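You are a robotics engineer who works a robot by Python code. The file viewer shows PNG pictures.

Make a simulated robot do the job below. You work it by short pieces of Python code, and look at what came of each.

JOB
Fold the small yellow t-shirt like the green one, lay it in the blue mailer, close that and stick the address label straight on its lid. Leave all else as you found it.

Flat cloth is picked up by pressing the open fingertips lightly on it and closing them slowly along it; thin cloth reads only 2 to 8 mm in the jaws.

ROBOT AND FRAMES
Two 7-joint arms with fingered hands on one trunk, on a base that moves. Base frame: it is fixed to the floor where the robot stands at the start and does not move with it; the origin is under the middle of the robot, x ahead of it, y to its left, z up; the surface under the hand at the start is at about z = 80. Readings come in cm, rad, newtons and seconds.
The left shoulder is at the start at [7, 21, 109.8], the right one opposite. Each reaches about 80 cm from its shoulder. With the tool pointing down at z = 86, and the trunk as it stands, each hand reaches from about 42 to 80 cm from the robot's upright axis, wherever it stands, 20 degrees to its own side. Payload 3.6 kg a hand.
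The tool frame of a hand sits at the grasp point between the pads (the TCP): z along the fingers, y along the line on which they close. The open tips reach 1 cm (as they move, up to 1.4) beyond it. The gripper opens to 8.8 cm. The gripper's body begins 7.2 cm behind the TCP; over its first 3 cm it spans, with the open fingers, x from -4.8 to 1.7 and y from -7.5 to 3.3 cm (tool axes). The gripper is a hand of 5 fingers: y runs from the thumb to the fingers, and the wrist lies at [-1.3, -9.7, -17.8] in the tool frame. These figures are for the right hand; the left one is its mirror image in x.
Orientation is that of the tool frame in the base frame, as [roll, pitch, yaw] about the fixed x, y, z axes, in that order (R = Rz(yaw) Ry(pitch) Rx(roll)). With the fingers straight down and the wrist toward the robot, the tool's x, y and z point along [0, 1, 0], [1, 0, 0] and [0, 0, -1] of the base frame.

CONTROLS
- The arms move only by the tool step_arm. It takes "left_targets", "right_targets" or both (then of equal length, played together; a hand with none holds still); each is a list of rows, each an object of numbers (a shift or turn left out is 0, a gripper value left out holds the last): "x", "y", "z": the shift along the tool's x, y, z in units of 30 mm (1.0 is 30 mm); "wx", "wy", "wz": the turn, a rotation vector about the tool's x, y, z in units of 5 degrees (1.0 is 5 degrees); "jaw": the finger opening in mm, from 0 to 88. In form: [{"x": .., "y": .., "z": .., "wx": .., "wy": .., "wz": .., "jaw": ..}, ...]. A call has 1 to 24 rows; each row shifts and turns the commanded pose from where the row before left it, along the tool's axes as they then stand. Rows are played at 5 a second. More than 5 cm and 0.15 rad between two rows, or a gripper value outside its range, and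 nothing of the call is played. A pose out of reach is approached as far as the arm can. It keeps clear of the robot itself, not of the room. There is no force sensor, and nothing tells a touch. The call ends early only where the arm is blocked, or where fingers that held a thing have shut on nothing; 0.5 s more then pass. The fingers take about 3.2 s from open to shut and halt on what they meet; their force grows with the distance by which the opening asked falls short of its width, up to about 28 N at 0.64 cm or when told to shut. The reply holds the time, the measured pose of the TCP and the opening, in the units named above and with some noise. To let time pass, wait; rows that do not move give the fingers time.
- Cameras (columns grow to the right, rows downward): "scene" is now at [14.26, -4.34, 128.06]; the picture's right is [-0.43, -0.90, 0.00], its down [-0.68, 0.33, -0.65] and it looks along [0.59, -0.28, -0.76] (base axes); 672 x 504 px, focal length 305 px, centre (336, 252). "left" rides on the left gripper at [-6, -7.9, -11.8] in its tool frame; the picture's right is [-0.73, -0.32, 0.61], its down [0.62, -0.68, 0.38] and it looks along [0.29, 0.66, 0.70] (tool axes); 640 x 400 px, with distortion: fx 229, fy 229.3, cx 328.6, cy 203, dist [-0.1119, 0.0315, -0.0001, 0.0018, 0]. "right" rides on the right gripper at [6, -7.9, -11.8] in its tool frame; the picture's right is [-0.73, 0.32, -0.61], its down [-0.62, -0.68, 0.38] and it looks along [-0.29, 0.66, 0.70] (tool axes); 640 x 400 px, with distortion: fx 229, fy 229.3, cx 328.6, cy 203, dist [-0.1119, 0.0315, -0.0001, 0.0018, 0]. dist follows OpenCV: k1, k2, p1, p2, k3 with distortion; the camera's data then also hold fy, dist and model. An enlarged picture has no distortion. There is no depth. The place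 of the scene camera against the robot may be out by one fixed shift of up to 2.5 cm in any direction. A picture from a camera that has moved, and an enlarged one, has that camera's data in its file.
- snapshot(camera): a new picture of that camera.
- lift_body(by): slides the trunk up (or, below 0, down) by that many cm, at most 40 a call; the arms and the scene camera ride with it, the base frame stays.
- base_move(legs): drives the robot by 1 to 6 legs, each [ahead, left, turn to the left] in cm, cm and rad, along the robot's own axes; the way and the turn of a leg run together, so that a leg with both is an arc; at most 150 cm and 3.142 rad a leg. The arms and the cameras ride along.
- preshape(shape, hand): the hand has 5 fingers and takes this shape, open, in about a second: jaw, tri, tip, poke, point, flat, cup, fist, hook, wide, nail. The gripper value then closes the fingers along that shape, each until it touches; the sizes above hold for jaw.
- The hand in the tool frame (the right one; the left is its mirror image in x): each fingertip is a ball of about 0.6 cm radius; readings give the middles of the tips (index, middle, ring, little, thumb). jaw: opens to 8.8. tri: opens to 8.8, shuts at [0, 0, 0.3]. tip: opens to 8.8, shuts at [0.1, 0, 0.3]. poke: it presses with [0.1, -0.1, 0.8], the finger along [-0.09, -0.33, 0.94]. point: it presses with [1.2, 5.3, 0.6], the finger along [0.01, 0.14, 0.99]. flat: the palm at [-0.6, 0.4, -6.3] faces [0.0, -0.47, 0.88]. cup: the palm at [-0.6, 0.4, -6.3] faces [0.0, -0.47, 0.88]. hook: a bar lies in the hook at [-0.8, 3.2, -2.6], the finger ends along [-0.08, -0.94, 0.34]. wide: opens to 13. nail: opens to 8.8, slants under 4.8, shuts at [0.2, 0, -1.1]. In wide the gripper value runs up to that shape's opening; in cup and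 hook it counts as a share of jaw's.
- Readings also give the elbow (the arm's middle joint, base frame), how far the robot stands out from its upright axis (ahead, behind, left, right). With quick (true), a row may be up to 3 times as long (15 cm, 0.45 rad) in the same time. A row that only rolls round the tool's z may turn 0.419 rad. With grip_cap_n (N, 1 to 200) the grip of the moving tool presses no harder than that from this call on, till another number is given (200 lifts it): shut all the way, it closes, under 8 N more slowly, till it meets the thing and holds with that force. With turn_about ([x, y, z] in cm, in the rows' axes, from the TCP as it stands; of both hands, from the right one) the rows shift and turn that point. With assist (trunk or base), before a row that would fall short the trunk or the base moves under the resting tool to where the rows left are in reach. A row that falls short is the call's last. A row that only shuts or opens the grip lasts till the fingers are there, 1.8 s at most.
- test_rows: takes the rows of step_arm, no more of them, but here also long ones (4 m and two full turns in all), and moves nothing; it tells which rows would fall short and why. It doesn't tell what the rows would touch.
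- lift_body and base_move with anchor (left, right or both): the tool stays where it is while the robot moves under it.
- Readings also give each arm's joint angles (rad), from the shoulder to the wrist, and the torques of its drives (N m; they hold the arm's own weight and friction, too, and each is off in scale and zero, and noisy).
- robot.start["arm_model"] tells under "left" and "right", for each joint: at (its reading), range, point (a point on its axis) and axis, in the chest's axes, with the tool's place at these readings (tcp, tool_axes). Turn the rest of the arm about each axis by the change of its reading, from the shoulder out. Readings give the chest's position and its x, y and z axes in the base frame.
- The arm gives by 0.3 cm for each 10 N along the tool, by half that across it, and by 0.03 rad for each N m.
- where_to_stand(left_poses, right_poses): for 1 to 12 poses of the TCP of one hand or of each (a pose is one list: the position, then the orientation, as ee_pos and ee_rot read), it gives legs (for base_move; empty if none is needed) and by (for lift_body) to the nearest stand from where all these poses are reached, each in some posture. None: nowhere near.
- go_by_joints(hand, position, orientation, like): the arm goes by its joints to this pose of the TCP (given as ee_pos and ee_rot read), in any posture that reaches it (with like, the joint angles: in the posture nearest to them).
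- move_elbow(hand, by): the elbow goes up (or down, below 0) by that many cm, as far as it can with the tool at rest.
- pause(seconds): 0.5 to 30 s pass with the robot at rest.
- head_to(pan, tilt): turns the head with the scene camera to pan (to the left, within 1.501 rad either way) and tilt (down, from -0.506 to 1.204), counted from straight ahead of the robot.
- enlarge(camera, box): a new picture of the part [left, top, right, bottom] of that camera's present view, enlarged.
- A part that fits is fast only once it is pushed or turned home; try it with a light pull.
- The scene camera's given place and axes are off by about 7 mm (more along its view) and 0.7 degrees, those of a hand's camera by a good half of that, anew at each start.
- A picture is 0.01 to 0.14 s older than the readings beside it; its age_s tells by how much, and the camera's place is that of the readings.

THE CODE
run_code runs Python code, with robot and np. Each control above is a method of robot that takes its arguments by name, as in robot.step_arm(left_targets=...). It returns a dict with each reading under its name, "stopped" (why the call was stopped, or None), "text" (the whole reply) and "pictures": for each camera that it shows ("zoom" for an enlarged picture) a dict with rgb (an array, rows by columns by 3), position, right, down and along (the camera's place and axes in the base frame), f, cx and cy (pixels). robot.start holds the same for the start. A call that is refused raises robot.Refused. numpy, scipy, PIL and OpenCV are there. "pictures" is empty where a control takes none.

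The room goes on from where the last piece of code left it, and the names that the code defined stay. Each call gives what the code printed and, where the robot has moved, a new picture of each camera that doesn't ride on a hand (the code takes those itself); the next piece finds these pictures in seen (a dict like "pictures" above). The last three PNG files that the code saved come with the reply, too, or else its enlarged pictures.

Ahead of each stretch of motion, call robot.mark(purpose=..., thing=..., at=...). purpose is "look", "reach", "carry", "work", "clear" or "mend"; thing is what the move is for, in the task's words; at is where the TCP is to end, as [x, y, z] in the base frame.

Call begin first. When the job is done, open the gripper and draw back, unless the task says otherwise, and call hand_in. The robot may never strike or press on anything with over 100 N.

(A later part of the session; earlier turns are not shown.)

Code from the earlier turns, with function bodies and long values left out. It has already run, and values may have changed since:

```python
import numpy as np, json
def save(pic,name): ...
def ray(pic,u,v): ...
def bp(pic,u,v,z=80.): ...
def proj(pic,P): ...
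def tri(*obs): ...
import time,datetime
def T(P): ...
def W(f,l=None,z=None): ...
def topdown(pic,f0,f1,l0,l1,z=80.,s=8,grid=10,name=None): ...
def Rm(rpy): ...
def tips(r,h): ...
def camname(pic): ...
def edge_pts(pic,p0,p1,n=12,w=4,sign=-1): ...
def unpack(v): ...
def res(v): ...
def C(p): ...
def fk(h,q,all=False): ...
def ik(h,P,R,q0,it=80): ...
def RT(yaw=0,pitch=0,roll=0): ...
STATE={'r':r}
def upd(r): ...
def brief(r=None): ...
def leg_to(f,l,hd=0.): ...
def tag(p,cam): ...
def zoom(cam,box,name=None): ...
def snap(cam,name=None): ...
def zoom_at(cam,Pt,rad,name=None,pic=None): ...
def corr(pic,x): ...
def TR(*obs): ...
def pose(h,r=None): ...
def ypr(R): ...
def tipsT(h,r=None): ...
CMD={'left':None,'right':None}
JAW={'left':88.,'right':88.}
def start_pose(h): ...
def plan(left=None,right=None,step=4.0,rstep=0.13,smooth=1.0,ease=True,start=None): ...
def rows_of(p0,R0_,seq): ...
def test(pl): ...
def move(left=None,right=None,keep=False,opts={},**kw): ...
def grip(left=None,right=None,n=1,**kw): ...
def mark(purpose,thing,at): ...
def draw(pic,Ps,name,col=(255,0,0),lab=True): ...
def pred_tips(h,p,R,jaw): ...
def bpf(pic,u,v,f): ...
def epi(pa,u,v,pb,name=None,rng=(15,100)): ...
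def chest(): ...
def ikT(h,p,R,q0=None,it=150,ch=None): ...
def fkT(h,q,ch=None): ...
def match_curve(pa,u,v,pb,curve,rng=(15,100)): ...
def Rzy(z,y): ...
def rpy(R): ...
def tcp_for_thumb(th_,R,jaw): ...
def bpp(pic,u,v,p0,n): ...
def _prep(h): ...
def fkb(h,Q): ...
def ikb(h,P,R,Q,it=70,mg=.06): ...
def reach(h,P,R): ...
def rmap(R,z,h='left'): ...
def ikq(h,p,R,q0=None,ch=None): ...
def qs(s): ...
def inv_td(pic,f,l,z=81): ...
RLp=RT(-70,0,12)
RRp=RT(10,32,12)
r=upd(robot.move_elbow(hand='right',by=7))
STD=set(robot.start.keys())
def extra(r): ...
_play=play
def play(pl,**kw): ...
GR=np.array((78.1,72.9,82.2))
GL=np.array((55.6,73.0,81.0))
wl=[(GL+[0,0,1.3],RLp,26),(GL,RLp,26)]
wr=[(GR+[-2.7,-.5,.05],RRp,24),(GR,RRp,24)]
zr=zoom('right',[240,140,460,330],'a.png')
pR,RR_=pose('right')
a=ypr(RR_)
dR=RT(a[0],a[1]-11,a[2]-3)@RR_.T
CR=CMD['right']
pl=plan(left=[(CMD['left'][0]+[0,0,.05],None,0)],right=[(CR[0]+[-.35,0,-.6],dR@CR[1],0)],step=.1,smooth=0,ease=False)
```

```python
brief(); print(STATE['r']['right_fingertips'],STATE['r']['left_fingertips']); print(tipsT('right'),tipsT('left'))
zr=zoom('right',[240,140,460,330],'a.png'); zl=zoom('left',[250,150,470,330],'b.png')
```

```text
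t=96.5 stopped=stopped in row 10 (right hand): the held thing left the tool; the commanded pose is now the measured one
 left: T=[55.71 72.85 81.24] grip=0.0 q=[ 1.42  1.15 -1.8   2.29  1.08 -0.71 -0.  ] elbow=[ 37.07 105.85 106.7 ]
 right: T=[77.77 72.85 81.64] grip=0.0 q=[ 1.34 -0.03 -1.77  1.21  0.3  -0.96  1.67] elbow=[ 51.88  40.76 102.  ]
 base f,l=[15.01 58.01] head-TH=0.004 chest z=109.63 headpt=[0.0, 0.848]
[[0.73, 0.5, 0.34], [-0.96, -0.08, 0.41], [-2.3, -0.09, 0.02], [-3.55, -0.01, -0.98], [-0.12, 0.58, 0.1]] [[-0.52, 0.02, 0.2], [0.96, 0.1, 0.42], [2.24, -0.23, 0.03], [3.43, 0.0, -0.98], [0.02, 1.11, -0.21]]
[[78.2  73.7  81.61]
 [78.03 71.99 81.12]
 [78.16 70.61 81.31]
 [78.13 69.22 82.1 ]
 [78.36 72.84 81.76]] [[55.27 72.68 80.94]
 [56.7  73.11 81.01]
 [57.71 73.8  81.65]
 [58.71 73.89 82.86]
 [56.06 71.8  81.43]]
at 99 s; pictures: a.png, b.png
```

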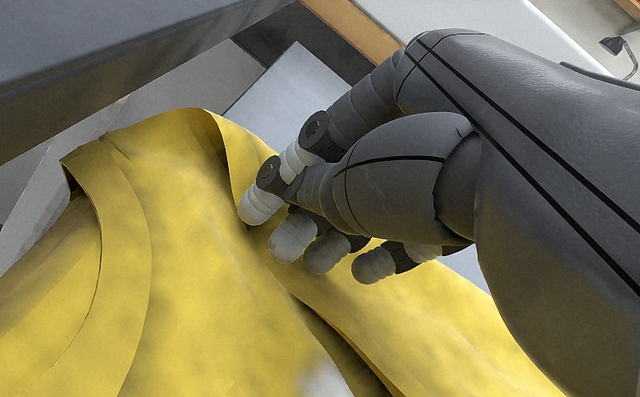

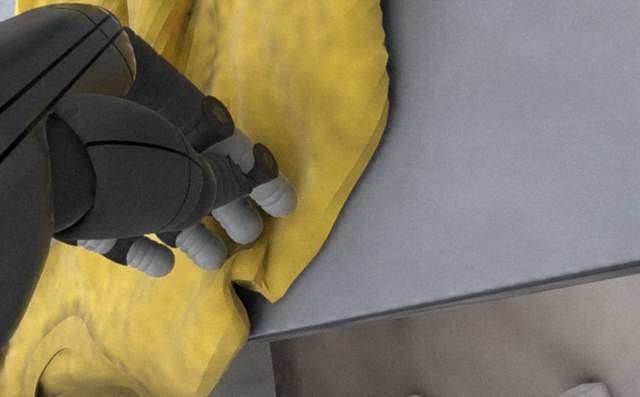

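```python
def move(left=None,right=None,keep=True,opts={},**kw): return play(plan(left,right,**kw),keep=keep,**opts)
def play(pl,keep=True,**kw):
    try: return _play(pl,keep=keep,**kw)
    finally:
        for k in STATE['r']:
            if k not in STD and 'joints allow' not in k: print('EXTRA',k,':',STATE['r'][k])
mark('mend','yellow t-shirt, pinch the sleeve seams again',(55.6,73,83))
RLp=RT(-70,0,2); RRp=RT(8,36,8)
JAW.update(left=0.,right=0.)
move(left=[((55.7,72.9,82.8),None,6),((55.7,72.6,83.3),RLp,32)],right=[((77.3,73.0,83.2),None,6),((75.3,73.7,83.6),RRp,30)],step=[.9,.5],smooth=.6)
brief(); print(tipsT('right'),tipsT('left'))
zr=zoom('right',[240,140,460,330],'a.png'); zl=zoom('left',[250,150,470,330],'b.png')
```

```text
left err=[-0.03  0.07 -0.1 ] ang=2.3
 right err=[ 0.64 -0.25 -0.11] ang=4.6
STOP stopped in row 7 (left hand): the arm was blocked (arm near the other arm); the commanded pose is now the measured one
EXTRA stopped in row 7 (left hand) : the arm was blocked (arm near the other arm); the commanded pose is now the measured one
Traceback (most recent call last):
  File "code73", line 11, in <module>
    move(left=[((55.7,72.9,82.8),None,6),((55.7,72.6,83.3),RLp,32)],right=[((77.3,73.0,83.2),None,6),((75.3,73.7,83.6),RRp,30)],step=[.9,.5],smooth=.6)
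    ~~~~^^^^^^^^^^^^^^^^^^^^^^^^^^^^^^^^^^^^^^^^^^^^^^^^^^^^^^^^^^^^^^^^^^^^^^^^^^^^^^^^^^^^^^^^^^^^^^^^^^^^^^^^^^^^^^^^^^^^^^^^^^^^^^^^^^^^^^^^^^^^^^^
  File "code73", line 2, in move
    def move(left=None,right=None,keep=True,opts={},**kw): return play(plan(left,right,**kw),keep=keep,**opts)
                                                                  ~~~~^^^^^^^^^^^^^^^^^^^^^^^^^^^^^^^^^^^^^^^^
  File "code73", line 4, in play
    try: return _play(pl,keep=keep,**kw)
                ~~~~~^^^^^^^^^^^^^^^^^^^
  File "code19", line 66, in play
    if bad: print('STOP',r['stopped']); CMD.update({h:None for h in pl}); raise RuntimeError('move fell short')
                                                                          ^^^^^^^^^^^^^^^^^^^^^^^^^^^^^^^^^^^^^
RuntimeError: move fell short
at 101 s; pictures: scene
```

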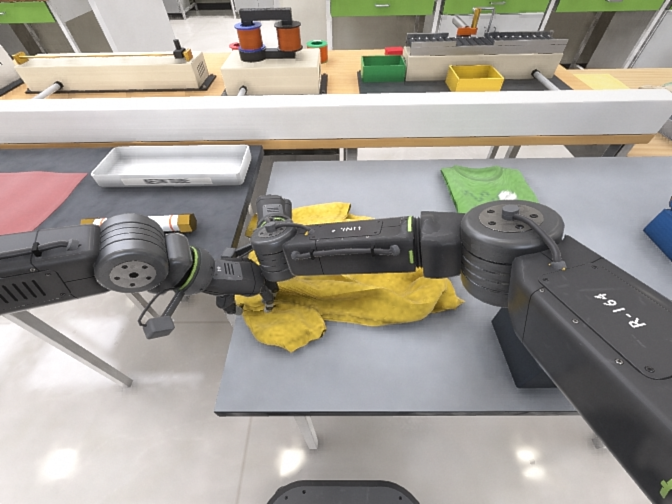

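```python
brief(); print(ypr(pose('right')[1]),ypr(pose('left')[1])); print(tipsT('right'),tipsT('left'))
zr=zoom('right',[240,140,460,330],'a.png'); zl=zoom('left',[250,150,470,330],'b.png'); zn=zoom('scene',[225,275,345,365],'c.png')
for uv in[(300,270),(330,215),(360,160),(378,110)]: print(uv,T(bp(C(zl),*uv,z=80.4)))
```

```text
t=100.9 stopped=stopped in row 7 (left hand): the arm was blocked (arm near the other arm); the commanded pose is now the measured one
 left: T=[55.67 72.67 83.2 ] grip=2.9 q=[ 1.47  1.15 -1.77  2.25  1.35 -0.72 -0.13] elbow=[ 37.07 105.85 107.6 ]
 right: T=[75.94 73.45 83.49] grip=2.5 q=[ 1.31 -0.   -1.77  1.35  0.07 -1.1   1.79] elbow=[ 51.73  39.92 101.3 ]
 base f,l=[15.01 58.01] head-TH=0.004 chest z=109.63 headpt=[0.0, 0.848]
[ 8.39 31.37  7.72] [-70.01  -0.21   4.3 ]
[[77.74 74.64 84.2 ]
 [77.99 72.69 84.08]
 [78.19 71.45 84.31]
 [78.15 70.01 85.1 ]
 [74.18 72.9  82.22]] [[55.78 70.41 82.58]
 [57.4  70.91 82.98]
 [58.6  71.37 83.4 ]
 [59.75 71.62 84.45]
 [54.97 74.94 83.09]]
(300, 270) [56.56 74.12 80.4 ]
(330, 215) [55.05 72.57 80.4 ]
(360, 160) [53.55 71.03 80.4 ]
(378, 110) [52.51 69.5  80.4 ]
at 101 s; pictures: a.png, b.png, c.png
```

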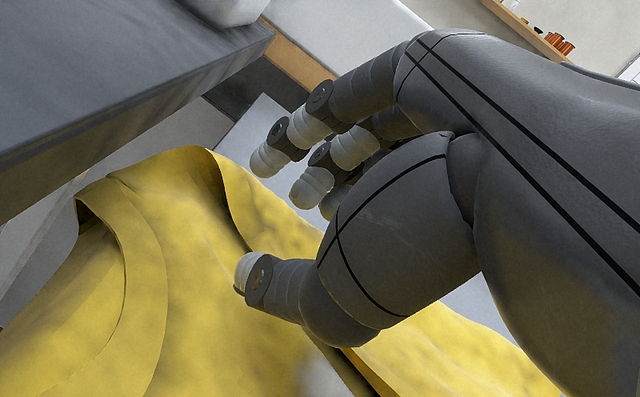

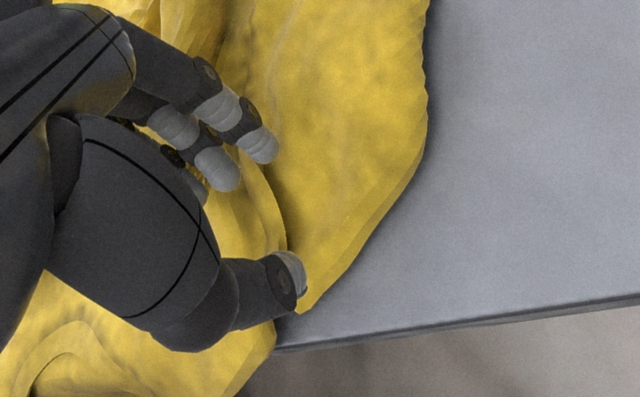

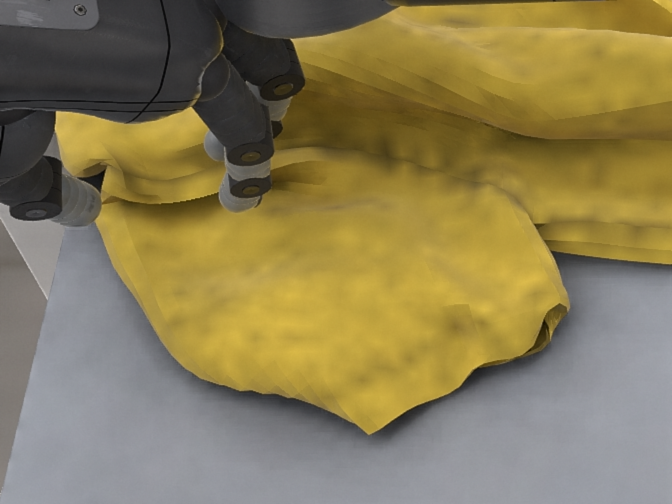

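```python
E=np.array([T(bp(C(zl),*uv,z=80.3)) for uv in[(305,313),(345,268),(385,215),(422,155)]]); print(E)
RLp=RT(-60,2,2); ydir=RLp[:,1]
thumb=np.array([55.0,73.75]); GL=np.r_[thumb+2.1*ydir[:2],80.95]; print(GL,pred_tips('left',GL,RLp,30))
draw(zl,pred_tips('left',GL,RLp,30),'a.png'); draw(zn,pred_tips('left',GL,RLp,30),'b.png')
```

```text
[[56.63 75.48 80.3 ]
 [54.87 74.37 80.3 ]
 [53.13 73.06 80.3 ]
 [51.5  71.56 80.3 ]]
[56.05 71.93 80.95] [[56.68 69.86 80.66]
 [57.89 70.56 80.71]
 [59.09 71.27 81.1 ]
 [55.01 73.75 80.58]]
at 101 s; pictures: a.png, b.png
```

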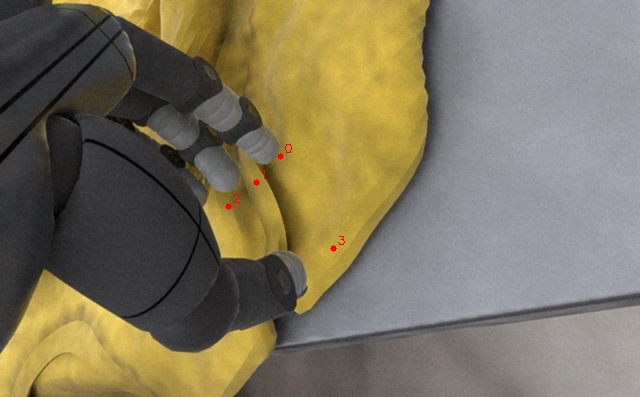

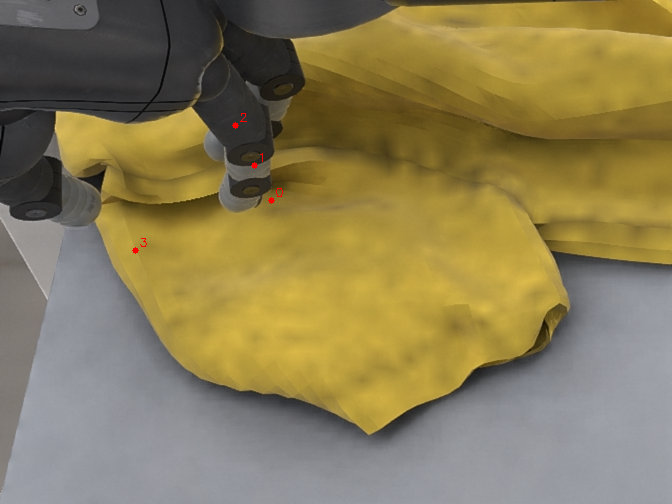

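```python
RLp=RT(-68,2,2); GL=np.array((55.1,71.4,80.9))
mark('mend','yellow t-shirt, pinch the near sleeve by its seam',GL)
JAW['left']=29.
move(left=[(GL+[0,0,1.3],RLp,30),(GL,RLp,30)],step=[1.2,.8],smooth=.6); print(tipsT('left'),STATE['r']['left_fingertips'])
def close_slow(left=None,right=None,dj=4.,hold=2,**kw):
    H={h:j for h,j in(('left',left),('right',right)) if j is not None}
    n=int(np.ceil(max(abs(JAW[h]-j) for h,j in H.items())/dj))
    a={h+'_targets':[{'jaw':float(v)} for v in np.linspace(JAW[h],j,n+1)[1:]]+[{'jaw':float(j)}]*hold for h,j in H.items()}
    r=upd(robot.step_arm(**a,**kw)); JAW.update(H)
    if r['stopped']: CMD.update({h:None for h in H})
    print('closed',r['stopped'],[(h,r[h+'_grip_width'],r[h+'_fingertips']) for h in H]); return r
close_slow(left=8); print(tipsT('left'))
zl=zoom('left',[250,150,470,330],'b.png')
```

```text
left err=[-0.03  0.01  0.26] ang=0.3
[[55.33 69.24 80.89]
 [56.77 69.76 80.96]
 [58.05 70.35 81.33]
 [59.17 70.73 82.4 ]
 [54.28 73.35 80.75]] [[-0.59, 2.09, 0.31], [0.94, 2.16, 0.3], [2.36, 2.11, -0.01], [3.58, 2.21, -1.04], [-0.01, -2.11, 0.34]]
closed None [('left', 0.68, [[-0.52, 0.98, 0.32], [0.92, 0.96, 0.31], [2.25, 0.55, 0.09], [3.53, 0.71, -1.0], [-0.07, -0.25, 0.13]])]
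[[55.05 70.22 80.77]
 [56.37 70.78 80.83]
 [57.44 71.66 81.08]
 [58.63 72.02 82.23]
 [54.99 71.53 80.93]]
at 105 s; pictures: scene, b.png
```

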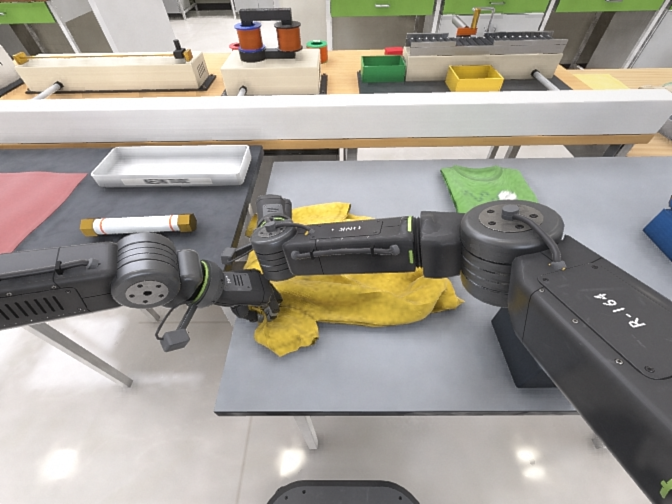

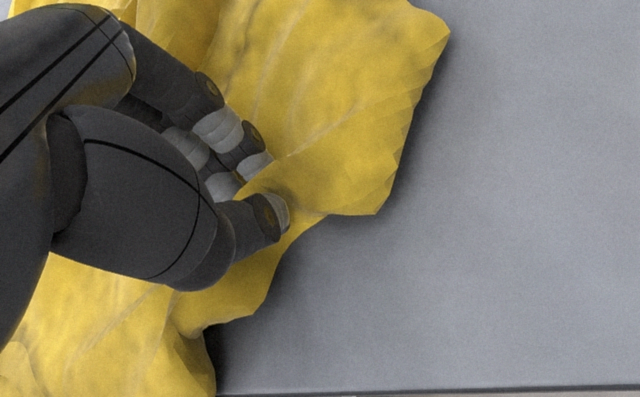

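```python
r=grip(left=0); print(r['left_fingertips'])
mark('work','yellow t-shirt, draw the near sleeve out',(49.5,70.5,84.5))
move(left=[((54.5,71.4,83.5),None),((49.5,70.5,84.5),RT(-75,2,8))],step=[1.2,1.5]); brief(); print(STATE['r']['left_fingertips'])
zl=zoom('left',[200,110,520,370],'b.png'); zr=zoom('right',[240,140,460,330],'a.png')
```

```text
grip 0.29 3.04 None
[[-0.42, 0.95, 0.22], [1.03, 0.59, 0.19], [2.25, 0.38, 0.09], [3.55, 0.42, -1.02], [-0.18, -0.18, 0.15]]
 left err=[-0.01  0.06 -0.02] ang=0.2
t=108.4 stopped=None
 left: T=[49.49 70.56 84.48] grip=0.11 q=[ 1.42  1.22 -1.75  2.5   1.12 -0.74  0.03] elbow=[ 34.99 106.97 107.1 ]
 right: T=[75.96 73.44 83.5 ] grip=3.04 q=[ 1.31 -0.   -1.77  1.35  0.07 -1.09  1.79] elbow=[ 51.73  39.92 101.3 ]
 base f,l=[15.01 58.01] head-TH=0.004 chest z=109.63 headpt=[0.0, 0.848]
[[-0.7, 1.02, 0.41], [1.06, 0.39, 0.19], [2.33, 0.23, 0.07], [3.56, 0.43, -1.04], [-0.2, -0.05, 0.1]]
at 109 s; pictures: scene, b.png, a.png
```

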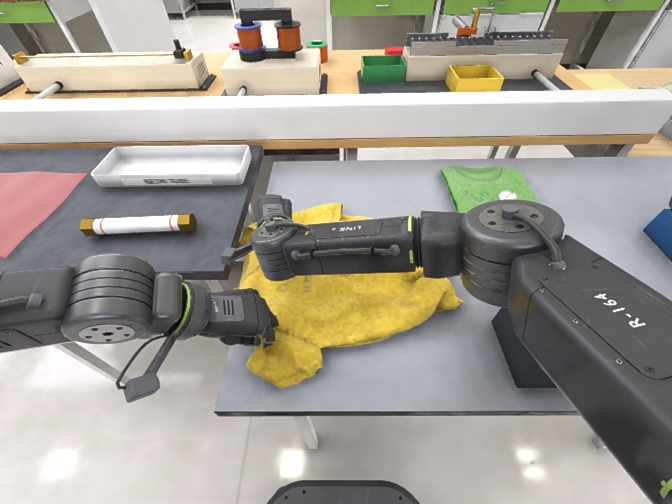

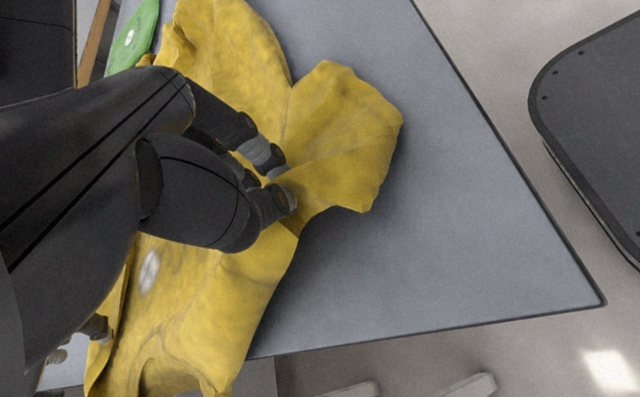

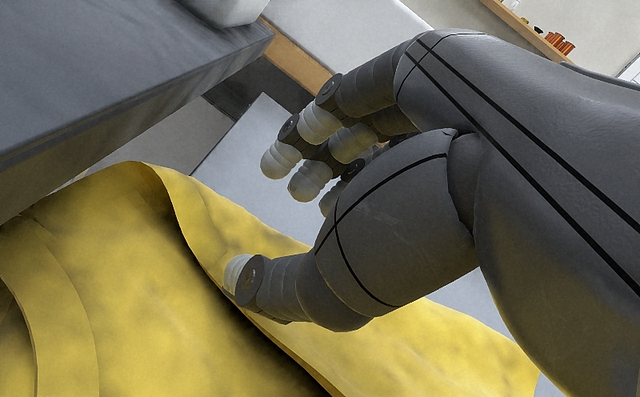

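```python
La=snap('left'); zl=zoom('left',[225,265,345,400],'b.png'); zs=zoom('scene',[225,185,355,283],'c.png'); print(tipsT('right'))
```

```text
[[77.76 74.24 84.37]
 [78.13 72.79 84.26]
 [78.21 71.44 84.32]
 [78.17 69.99 85.11]
 [74.21 73.18 82.13]]
at 109 s; pictures: b.png, c.png
```

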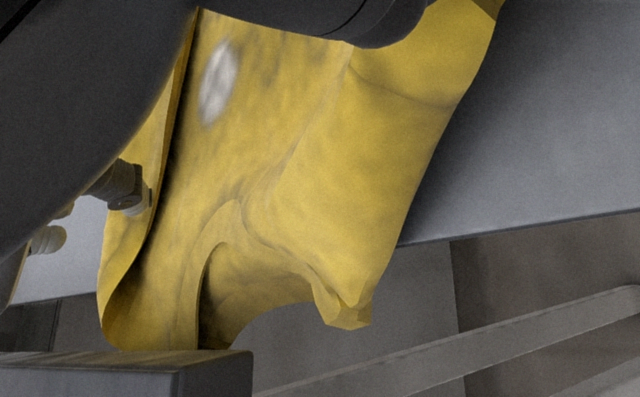

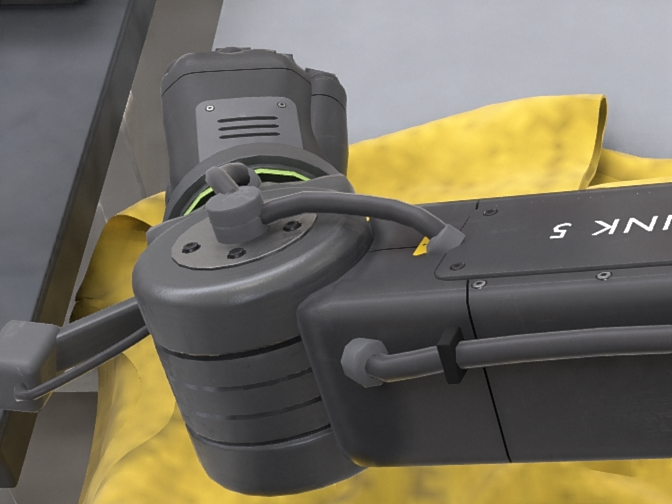

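```python
zr=zoom('right',[240,140,460,330],'a.png')
cl=[(103,325),(108,298),(125,272),(143,243),(156,205),(167,160),(178,105),(190,45),(197,10)]
for uv in[(140,161),(160,177),(175,205),(187,237),(205,268),(228,295),(260,327),(300,365)]: print(uv,match_curve(zr,*uv,zl,cl,rng=(8,40)))
print('seam',T(bp(C(zr),210,238,z=81.3)))
```

```text
(140, 161) (array([75.14, 77.93, 82.57]), array([103., 325.]), np.float64(7.7))
(160, 177) (array([75.58, 77.16, 82.3 ]), array([105.95, 309.08]), np.float64(0.1))
(175, 205) (array([75.13, 76.21, 82.08]), array([118.9 , 281.33]), np.float64(0.3))
(187, 237) (array([74.69, 75.29, 81.71]), array([135.15, 255.64]), np.float64(0.2))
(205, 268) (array([74.39, 74.27, 81.41]), array([148.  , 228.38]), np.float64(0.4))
(228, 295) (array([74.38, 73.17, 81.13]), array([157.13, 200.38]), np.float64(0.4))
(260, 327) (array([74.19, 71.79, 81.05]), array([165.03, 168.08]), np.float64(0.1))
(300, 365) (array([74.02, 70.1 , 80.94]), array([172.92, 130.38]), np.float64(0.3))
seam [76.1  74.57 81.3 ]
at 109 s; pictures: a.png
```

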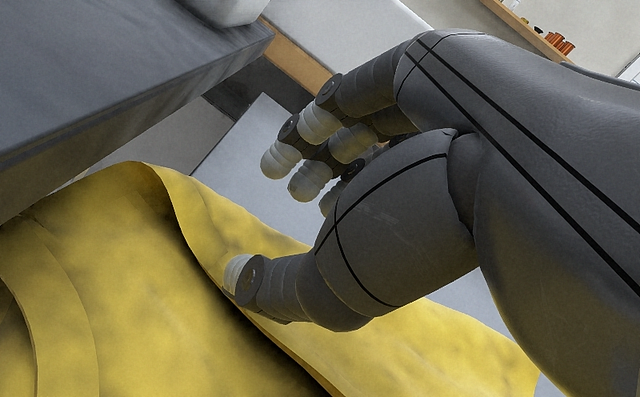

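```python
RRp=RT(8,33,8); loc=np.array(STATE['r']['right_fingertips'][4]); print(loc)
def tcp_thumb(t_,R): return np.array(t_)-R@loc
JAW['right']=30.
wr=[(tcp_thumb((72.8,74.6,82.1),RRp),RRp),(tcp_thumb((72.8,75.1,81.05),RRp),RRp),(tcp_thumb((74.8,75.1,81.0),RRp),RRp),(tcp_thumb((76.1,75.0,81.3),RRp),RRp)]
print([w[0] for w in wr]); 
for w in wr: print('cam',w[0]+RRp@np.array([6,-7.9,-11.8]))
pl=plan(right=wr,step=[1.2,.8,.8,.7],smooth=.5); t=test(pl)
if 'every row is in reach' in t['text']:
    mark('mend','yellow t-shirt, pinch the far sleeve at its seam',wr[-1][0])
    play(pl); brief(); print(tipsT('right'))
    zr=zoom('right',[240,140,460,330],'a.png'); zl=zoom('left',[225,265,345,400],'b.png')
```

```text
[-0.03 -2.22  0.25]
[array([74.51, 74.84, 83.52]), array([74.51, 75.34, 82.47]), array([76.51, 75.34, 82.42]), array([77.81, 75.24, 82.72])]
cam [60.6  77.22 89.72]
cam [60.6  77.72 88.67]
cam [62.6  77.72 88.62]
cam [63.9  77.62 88.92]
every row is in reach
right fingertips at the last pose, as now bent (base frame): [[104.4, 34.9, 83.7], [104.1, 33.5, 83.5], [103.6, 32.2, 83.6], [102.9, 30.9, 84.4], [100.8, 35.4, 81.3]]
 right err=[ 0.01  0.03 -0.01] ang=0.2
t=110.9 stopped=None
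 left: T=[49.5  70.54 84.43] grip=0.11 q=[ 1.42  1.22 -1.75  2.5   1.12 -0.74  0.03] elbow=[ 35.04 106.88 107.1 ]
 right: T=[77.82 75.26 82.71] grip=3.01 q=[ 1.17 -0.07 -1.6   1.18 -0.07 -1.01  1.66] elbow=[50.13 42.15 97.6 ]
 base f,l=[15.01 58.01] head-TH=0.004 chest z=109.6 headpt=[0.0, 0.848]
[[79.6  76.05 83.63]
 [79.97 74.61 83.52]
 [80.05 73.25 83.57]
 [79.99 71.8  84.35]
 [76.2  75.01 81.28]]
at 111 s; pictures: scene, a.png, b.png
```

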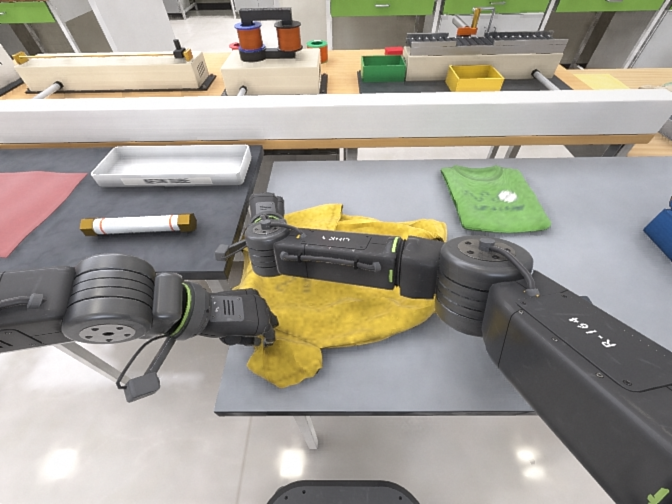

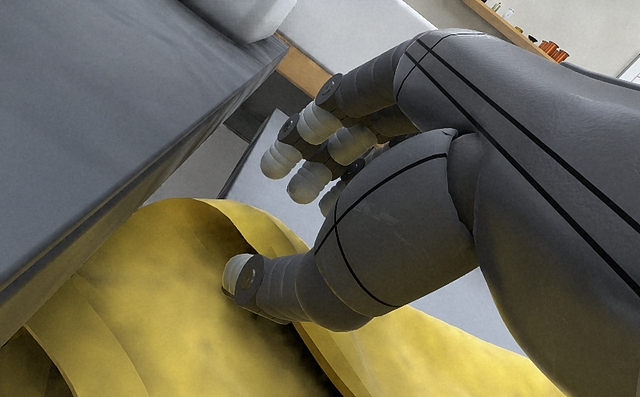

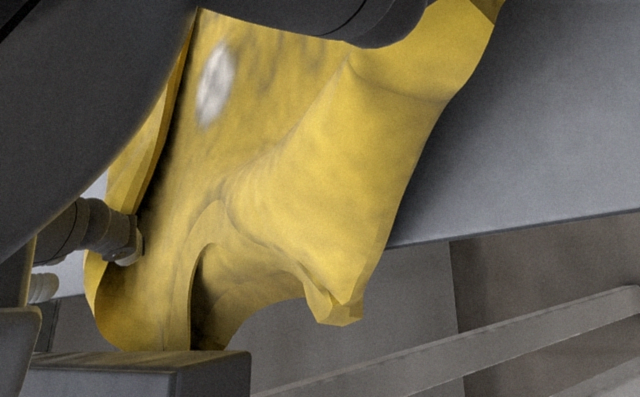

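```python
p0,R0_=CMD['right']; seq=[]
for s,j in zip(np.linspace(0,1,8)[1:],np.linspace(30,6,8)[1:]):
    t_=np.array((76.2,75.0,81.3))+min(1,2*s)*np.array((.4,0,.6))
    seq.append((t_-R0_@np.array([0,-(j/20+.7),.25]),R0_,float(j)))
seq+=[seq[-1]]*2
play({'right':((p0,R0_),seq)}); print(STATE['r']['right_grip_width'],STATE['r']['right_fingertips'])
zr=zoom('right',[240,140,460,330],'a.png'); zl=zoom('left',[225,265,345,400],'b.png')
```

```text
right err=[-0.03 -0.03 -0.03] ang=0.2
0.32 [[0.54, 1.02, 0.37], [-0.96, 0.63, 0.28], [-2.25, 0.43, -0.04], [-3.59, 0.45, -1.01], [0.11, 0.04, 0.02]]
at 115 s; pictures: scene, a.png, b.png
```

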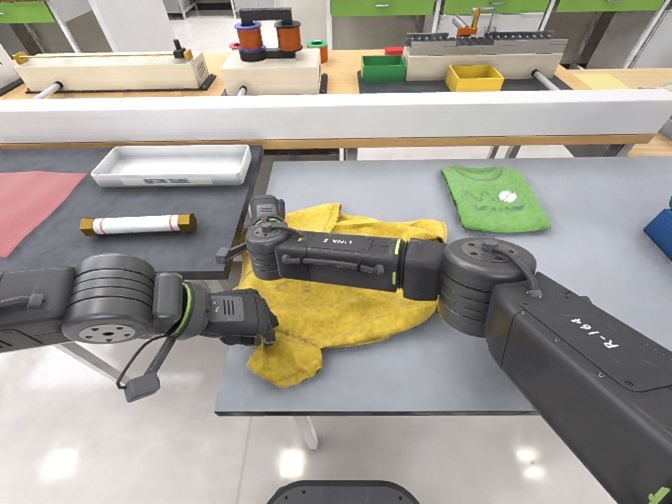

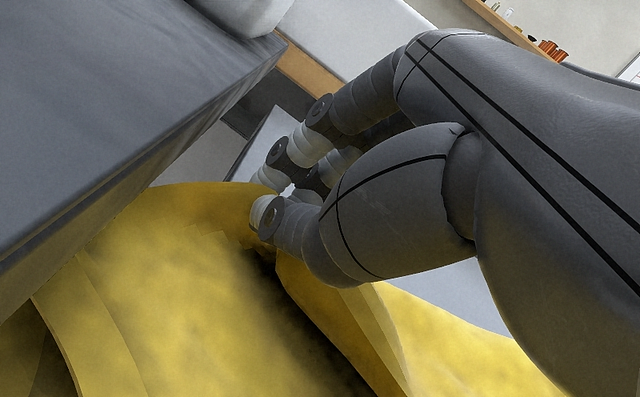

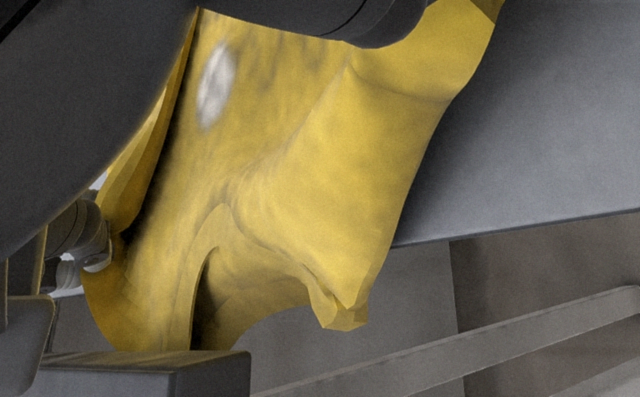

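```python
r=grip(right=0); print(r['right_fingertips'])
wl=[((49.5,71,87),RT(-78,3,10)),((50,73,97),RT(-88,8,15))]
wr=[((79.5,74.5,87),RT(30,25,0)),((80.5,73,98),RT(72,12,-22))]
pl=plan(left=wl,right=wr,step=2,rstep=.11); print([round(float(np.linalg.norm(a[0]-b[0])),1) for a,b in zip(pl['left'][1],pl['right'][1])]); t=test(pl)
if 'every row is in reach' in t['text']:
    mark('work','yellow t-shirt, lift it by the sleeve seams',wr[-1][0])
    play(pl); brief(); print(STATE['r']['right_fingertips'],STATE['r']['left_fingertips'])
    Ra=snap('right','a.png'); La=snap('left','b.png')
```

```text
grip 0.11 0.07 None
[[0.57, 0.64, 0.28], [-0.92, 0.45, 0.19], [-2.21, 0.17, -0.01], [-3.58, 0.36, -1.06], [-0.02, -0.18, 0.21]]
[28.5, 29.0, 29.6, 30.1, 30.2, 30.2, 30.3, 30.3, 30.4, 30.4, 30.5, 30.5]
left hand would fall short: row 5 (row 5: joint 4 at its end (1 is at the shoulder); short by 1.3 cm and 0.017 rad; another posture of the arm reaches the last pose; with assist the robot looks for a place from which the rows are in reach)
left fingertips at the last pose, as now bent (base frame): [[75.4, 43.9, 96.6], [77.0, 44.0, 97.1], [78.2, 43.7, 97.5], [79.2, 43.4, 98.9], [76.1, 44.8, 96.9]]
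right fingertips at the last pose, as now bent (base frame): [[104.1, 32.6, 97.7], [104.9, 31.4, 98.3], [105.4, 30.3, 98.9], [105.9, 29.6, 100.3], [103.8, 31.7, 98.0]]
at 116 s; pictures: scene
```

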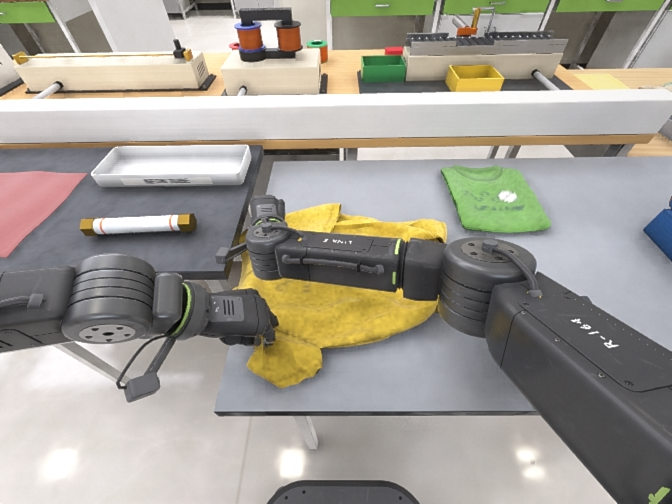

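```python
wl=[((50.5,71,87),RT(-80,0,4)),((52,73,97),RT(-88,0,2))]
wr=[((80,74.5,87),RT(30,25,0)),((82.5,73,98),RT(68,14,-25))]
pl=plan(left=wl,right=wr,step=2,rstep=.11); t=test(pl)
if 'every row is in reach' in t['text']:
    mark('work','yellow t-shirt, lift it by the sleeve seams',wr[-1][0])
    play(pl); brief(); print(STATE['r']['right_fingertips'],STATE['r']['left_fingertips'])
    Ra=snap('right','a.png'); La=snap('left','b.png')
```

```text
every row is in reach
left fingertips at the last pose, as now bent (base frame): [[77.1, 43.2, 96.6], [78.8, 43.1, 96.8], [80.1, 42.7, 97.0], [81.2, 42.2, 98.1], [77.9, 43.9, 97.0]]
right fingertips at the last pose, as now bent (base frame): [[106.0, 31.7, 97.7], [106.6, 30.4, 98.4], [107.0, 29.3, 99.0], [107.4, 28.6, 100.4], [105.6, 30.8, 98.0]]
 left err=[-0.04  0.05 -0.08] ang=0.4
 right err=[-0.01  0.06 -0.02] ang=0.3
t=118.6 stopped=None
 left: T=[51.96 73.05 96.92] grip=0.09 q=[ 1.71  1.21 -1.53  2.28  1.99 -1.07 -0.53] elbow=[ 35.53 106.78 111.7 ]
 right: T=[82.49 73.06 97.98] grip=0.0 q=[ 1.71 -0.01 -1.75  0.99  1.45 -0.55 -0.12] elbow=[ 52.68  40.25 113.4 ]
 base f,l=[15.01 58.01] head-TH=0.004 chest z=109.66 headpt=[0.0, 0.848]
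[[0.57, 0.64, 0.28], [-0.96, 0.44, 0.18], [-2.29, 0.01, -0.02], [-3.57, 0.2, -0.93], [-0.06, -0.03, 0.01]] [[-0.7, 1.02, 0.41], [1.06, 0.39, 0.19], [2.33, 0.23, 0.07], [3.67, 0.29, -1.1], [-0.2, -0.05, 0.1]]
at 119 s; pictures: scene, a.png, b.png
```

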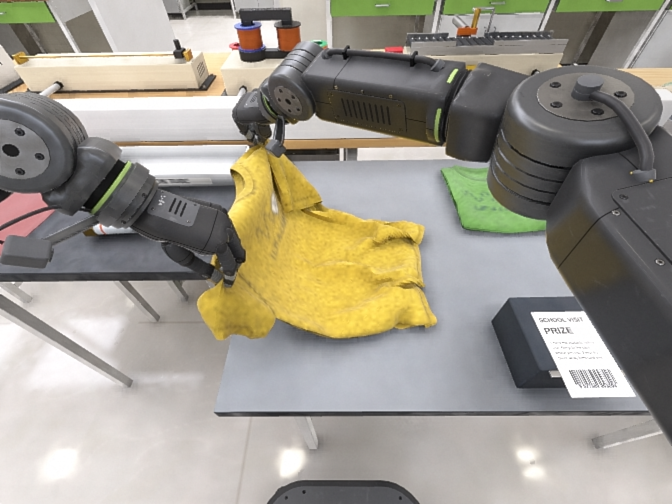

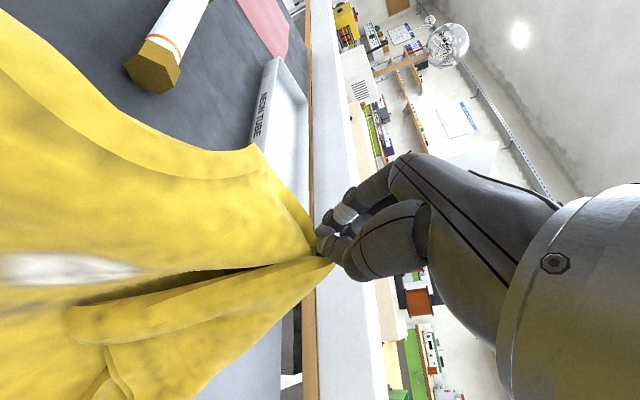

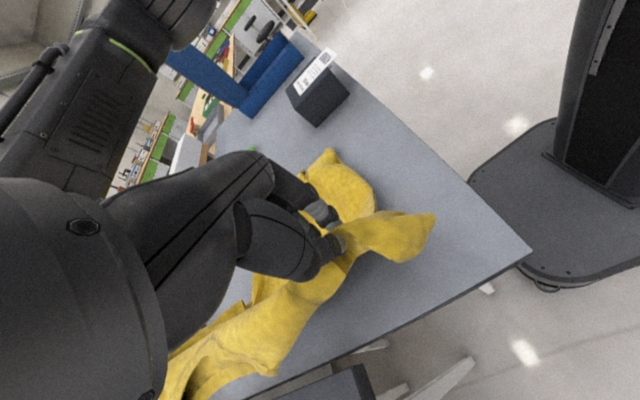

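```python
s1=zoom('scene',[180,120,450,350],'a.png'); s3=zoom('right',[0,200,340,400],'b.png'); s2=zoom('scene',[215,130,345,230],'c.png')
```

```text
at 119 s; pictures: a.png, b.png, c.png
```

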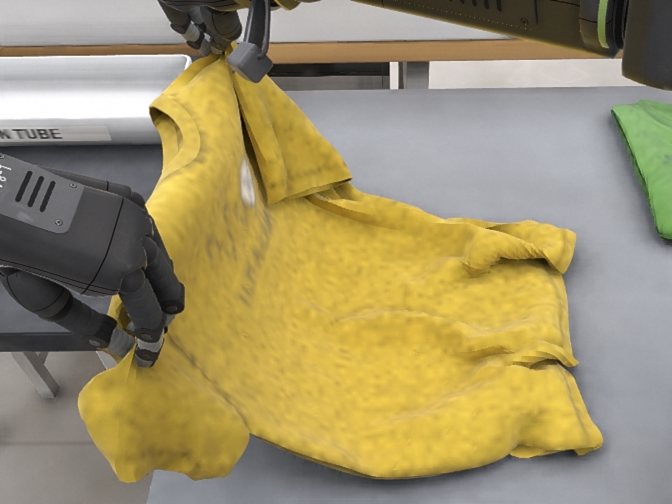

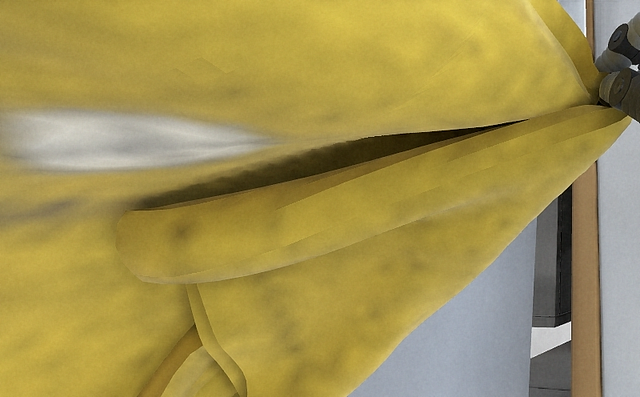

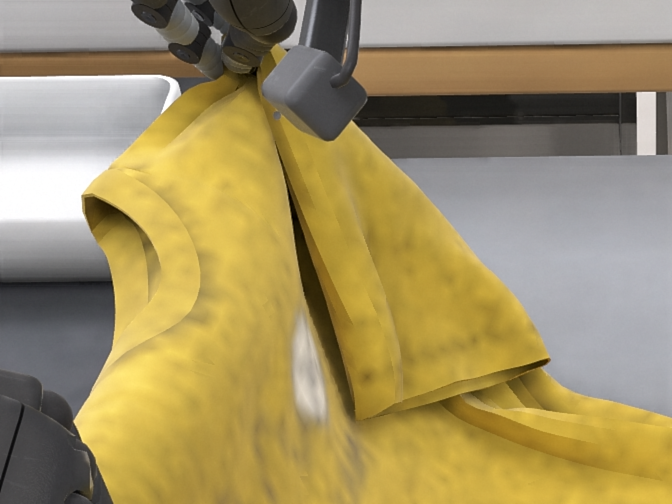

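```python
wl=[((54,72.5,108),RT(-88,2,12)),((63.5,72,121),RT(-88,6,38))]
wr=[((82.5,73,98),RT(70,12,-25)),((82.5,73,97.5),RT(72,12,-20))]
pl=plan(left=wl,right=wr,step=2.5,rstep=.11); print([round(float(np.linalg.norm(a[0]-b[0])),1) for a,b in zip(pl['left'][1],pl['right'][1])]); t=test(pl)
if 'every row is in reach' in t['text']:
    mark('work','yellow t-shirt, tilt it to free the far sleeve',wl[-1][0])
    play(pl); brief(); print(STATE['r']['right_fingertips'],STATE['r']['left_fingertips'])
    Ra=snap('right','a.png'); La=snap('left','b.png')
```

```text
[30.3, 30.0, 29.8, 29.9, 30.1, 29.6, 29.2, 29.1, 29.1, 29.4, 29.9, 30.2]
every row is in reach
left fingertips at the last pose, as now bent (base frame): [[87.5, 37.0, 120.4], [88.8, 37.2, 121.4], [89.8, 37.1, 122.3], [90.1, 37.0, 124.0], [87.9, 37.9, 120.8]]
right fingertips at the last pose, as now bent (base frame): [[105.8, 31.7, 97.2], [106.7, 30.4, 97.7], [107.2, 29.3, 98.3], [107.7, 28.6, 99.7], [105.7, 30.9, 97.5]]
 left err=[-0.05 -0.06 -0.05] ang=0.3
 right err=[0.02 0.02 0.04] ang=0.3
t=122.6 stopped=None
 left: T=[ 63.45  71.94 120.95] grip=0.07 q=[ 2.06  0.99 -1.32  1.89  1.93 -1.12 -0.67] elbow=[ 38.7  103.08 119.3 ]
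 right: T=[82.52 73.02 97.54] grip=0.0 q=[ 1.63 -0.04 -1.57  0.84  1.64 -0.68 -0.46] elbow=[ 52.75  41.28 111.3 ]
 base f,l=[15.01 58.01] head-TH=0.004 chest z=109.55 headpt=[0.0, 0.848]
[[0.57, 0.64, 0.28], [-0.96, 0.44, 0.18], [-2.29, 0.01, -0.02], [-3.57, 0.2, -0.93], [-0.06, -0.03, 0.01]] [[-0.69, 1.03, 0.42], [0.94, 0.41, 0.21], [2.33, 0.23, 0.07], [3.67, 0.29, -1.1], [-0.22, 0.2, 0.06]]
at 123 s; pictures: scene, a.png, b.png
```

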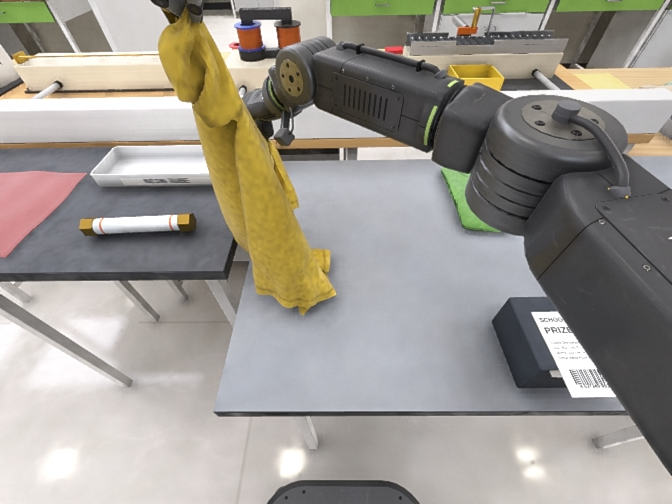

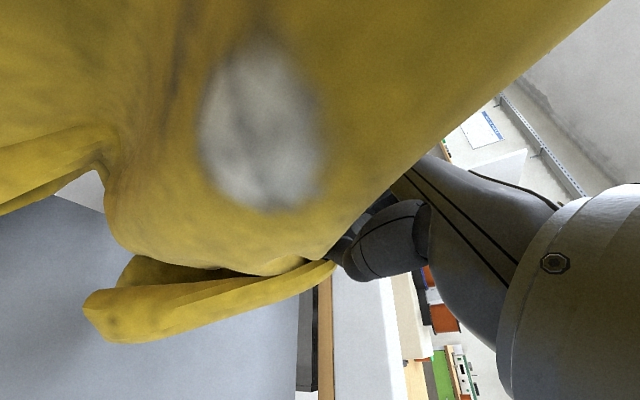

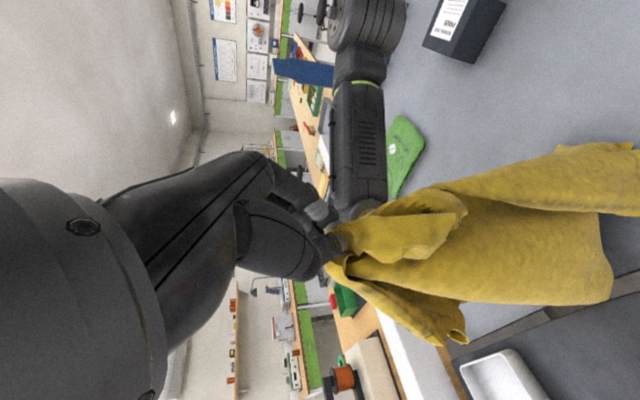

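```python
Sa=snap('scene'); Ra=snap('right')
s2=zoom('scene',[220,110,380,230],'a.png'); s3=zoom('right',[50,210,350,400],'b.png'); s1=zoom('scene',[120,0,340,165],'c.png')
```

```text
at 124 s; pictures: a.png, b.png, c.png
```

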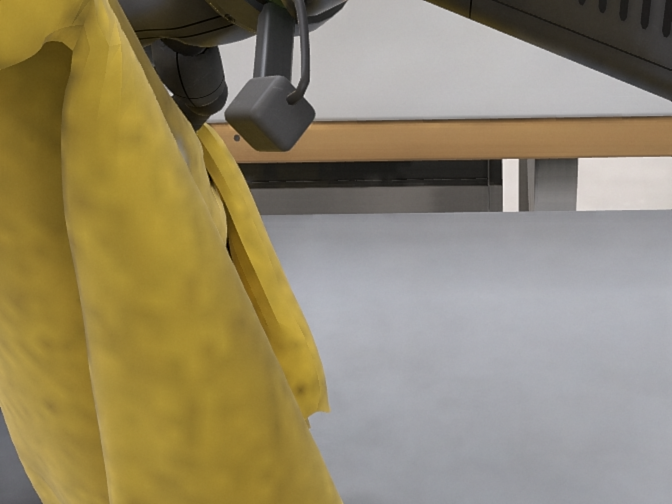

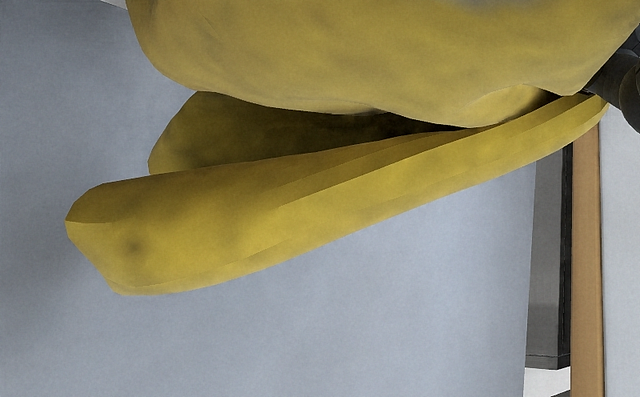

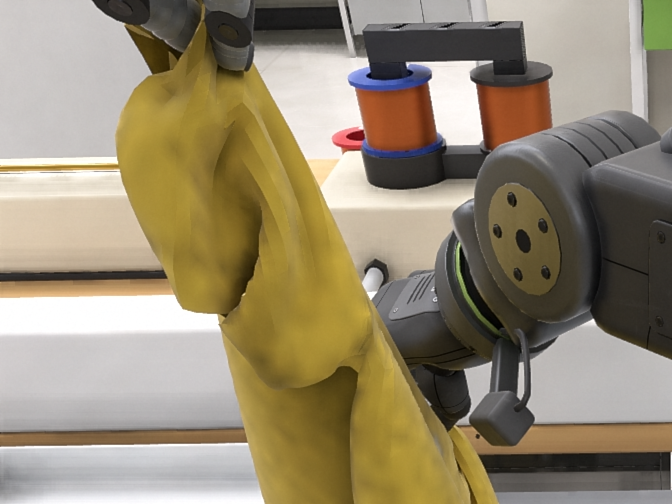

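```python
print(TR((s2,328,411),(s3,115,292)),TR((s2,328,411),(s3,66,222)),TR((s2,309,428),(s3,66,222)),TR((s2,309,428),(s3,149,170)))
print('spot',TR((s2,302,390),(s3,133,247)))
wl=[((64,70,117),RT(-88,6,36)),((63,64,117),RT(-88,6,36)),((58,62,121),RT(-88,5,32)),((52.5,66,124),RT(-88,5,28))]
wr=[((83,72,92),RT(75,10,-20)),((81,60,92),RT(92,8,-20)),((82.5,58,105),RT(95,12,-22)),((83,64,124),RT(85,20,-30))]
pl=plan(left=wl,right=wr,step=2.5,rstep=.11); print([round(float(np.linalg.norm(a[0]-b[0])),1) for a,b in zip(pl['left'][1],pl['right'][1])]); t=test(pl)
```

```text
(array([76.28, 66.72, 86.75]), [0.09, 0.09]) (array([74.32, 67.22, 88.39]), [0.94, 0.94]) (array([74.55, 67.78, 87.2 ]), [0.47, 0.47]) (array([75.87, 68.68, 86.13]), [1.1, 1.1])
spot (array([75.54, 67.63, 88.67]), [0.09, 0.09])
[30.5, 31.0, 31.4, 31.3, 31.1, 31.1, 31.0, 30.9, 30.4, 30.0, 29.7, 29.5, 29.5, 29.2, 28.9, 28.8, 28.8, 28.9, 29.2, 29.7, 30.2, 30.6]
every row is in reach
left fingertips at the last pose, as now bent (base frame): [[74.8, 36.5, 123.3], [76.2, 36.6, 124.2], [77.4, 36.4, 124.9], [78.0, 36.2, 126.5], [75.3, 37.3, 123.8]]
right fingertips at the last pose, as now bent (base frame): [[102.4, 23.4, 123.7], [103.3, 22.3, 124.4], [103.9, 21.2, 125.1], [104.3, 20.6, 126.5], [102.4, 22.6, 124.0]]
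at 124 s; pictures: scene
```

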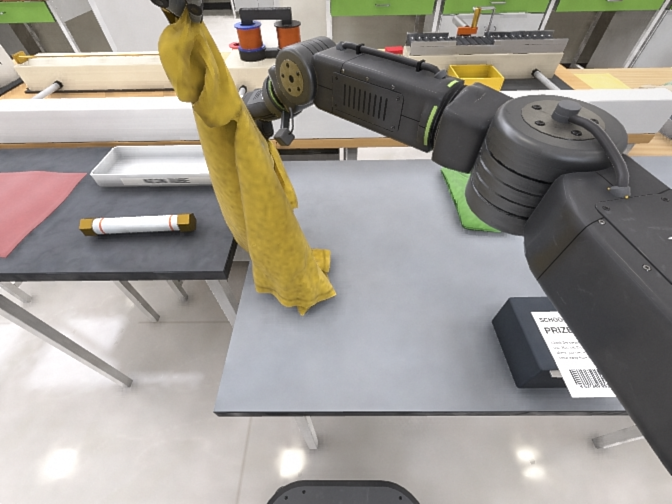

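```python
wl=[((64.5,71,113.5),RT(-88,6,30)),((64,66,113.5),RT(-88,6,30)),((58,66,119),RT(-88,5,30)),((52.5,69,125),RT(-88,5,28))]
wr=[((83,72,89.5),RT(75,10,-20)),((82,58,90.5),RT(92,8,-20)),((83,59,104),RT(95,12,-22)),((83.3,68,125),RT(85,22,-32))]
pl=plan(left=wl,right=wr,step=2.6,rstep=.11); print([round(float(np.linalg.norm(a[0]-b[0])),1) for a,b in zip(pl['left'][1],pl['right'][1])]); t=test(pl)
if 'every row is in reach' in t['text']:
    mark('work','yellow t-shirt, swing the far sleeve behind and lift it level',wr[-1][0])
    play(pl); r=upd(robot.head_to(pan=0.0,tilt=0.62)); brief(); print(STATE['r']['right_fingertips'],STATE['r']['left_fingertips']); time.sleep(1)
    Ra=snap('right','a.png'); La=snap('left','b.png')
```

```text
[30.2, 30.3, 30.3, 30.2, 30.1, 30.0, 30.0, 30.1, 30.2, 30.0, 29.8, 29.6, 29.7, 29.8, 29.8, 29.4, 29.2, 29.1, 29.2, 29.3, 29.6, 30.0, 30.5, 30.8]
every row is in reach
left fingertips at the last pose, as now bent (base frame): [[76.0, 39.2, 124.3], [77.5, 39.4, 125.2], [78.7, 39.1, 125.9], [79.3, 38.9, 127.5], [76.6, 40.1, 124.8]]
right fingertips at the last pose, as now bent (base frame): [[104.5, 26.9, 124.6], [105.3, 25.8, 125.4], [105.8, 24.7, 126.1], [106.1, 24.1, 127.6], [104.4, 26.1, 125.0]]
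 left err=[-0.03 -0.14 -0.11] ang=0.2
 right err=[ 0.1  -0.   -0.01] ang=0.3
t=130.6 stopped=None
 left: T=[ 52.43  68.91 124.91] grip=0.07 q=[ 2.3   0.95 -1.3   1.97  2.16 -1.27 -0.39] elbow=[ 36.63 102.32 123.7 ]
 right: T=[ 83.36  68.07 125.05] grip=0.0 q=[ 2.01 -0.14 -1.3   0.29  2.08 -1.02 -1.11] elbow=[ 49.02  44.28 123.1 ]
 base f,l=[15.01 58.01] head-TH=0.004 chest z=109.7 headpt=[0.0, 0.618]
[[0.61, 0.65, 0.34], [-0.96, 0.44, 0.18], [-2.29, 0.01, -0.02], [-3.57, 0.2, -0.93], [-0.06, -0.03, 0.01]] [[-0.69, 1.03, 0.42], [0.94, 0.41, 0.21], [2.33, 0.23, 0.07], [3.67, 0.29, -1.1], [-0.22, 0.2, 0.06]]
at 132 s; pictures: scene, a.png, b.png
```

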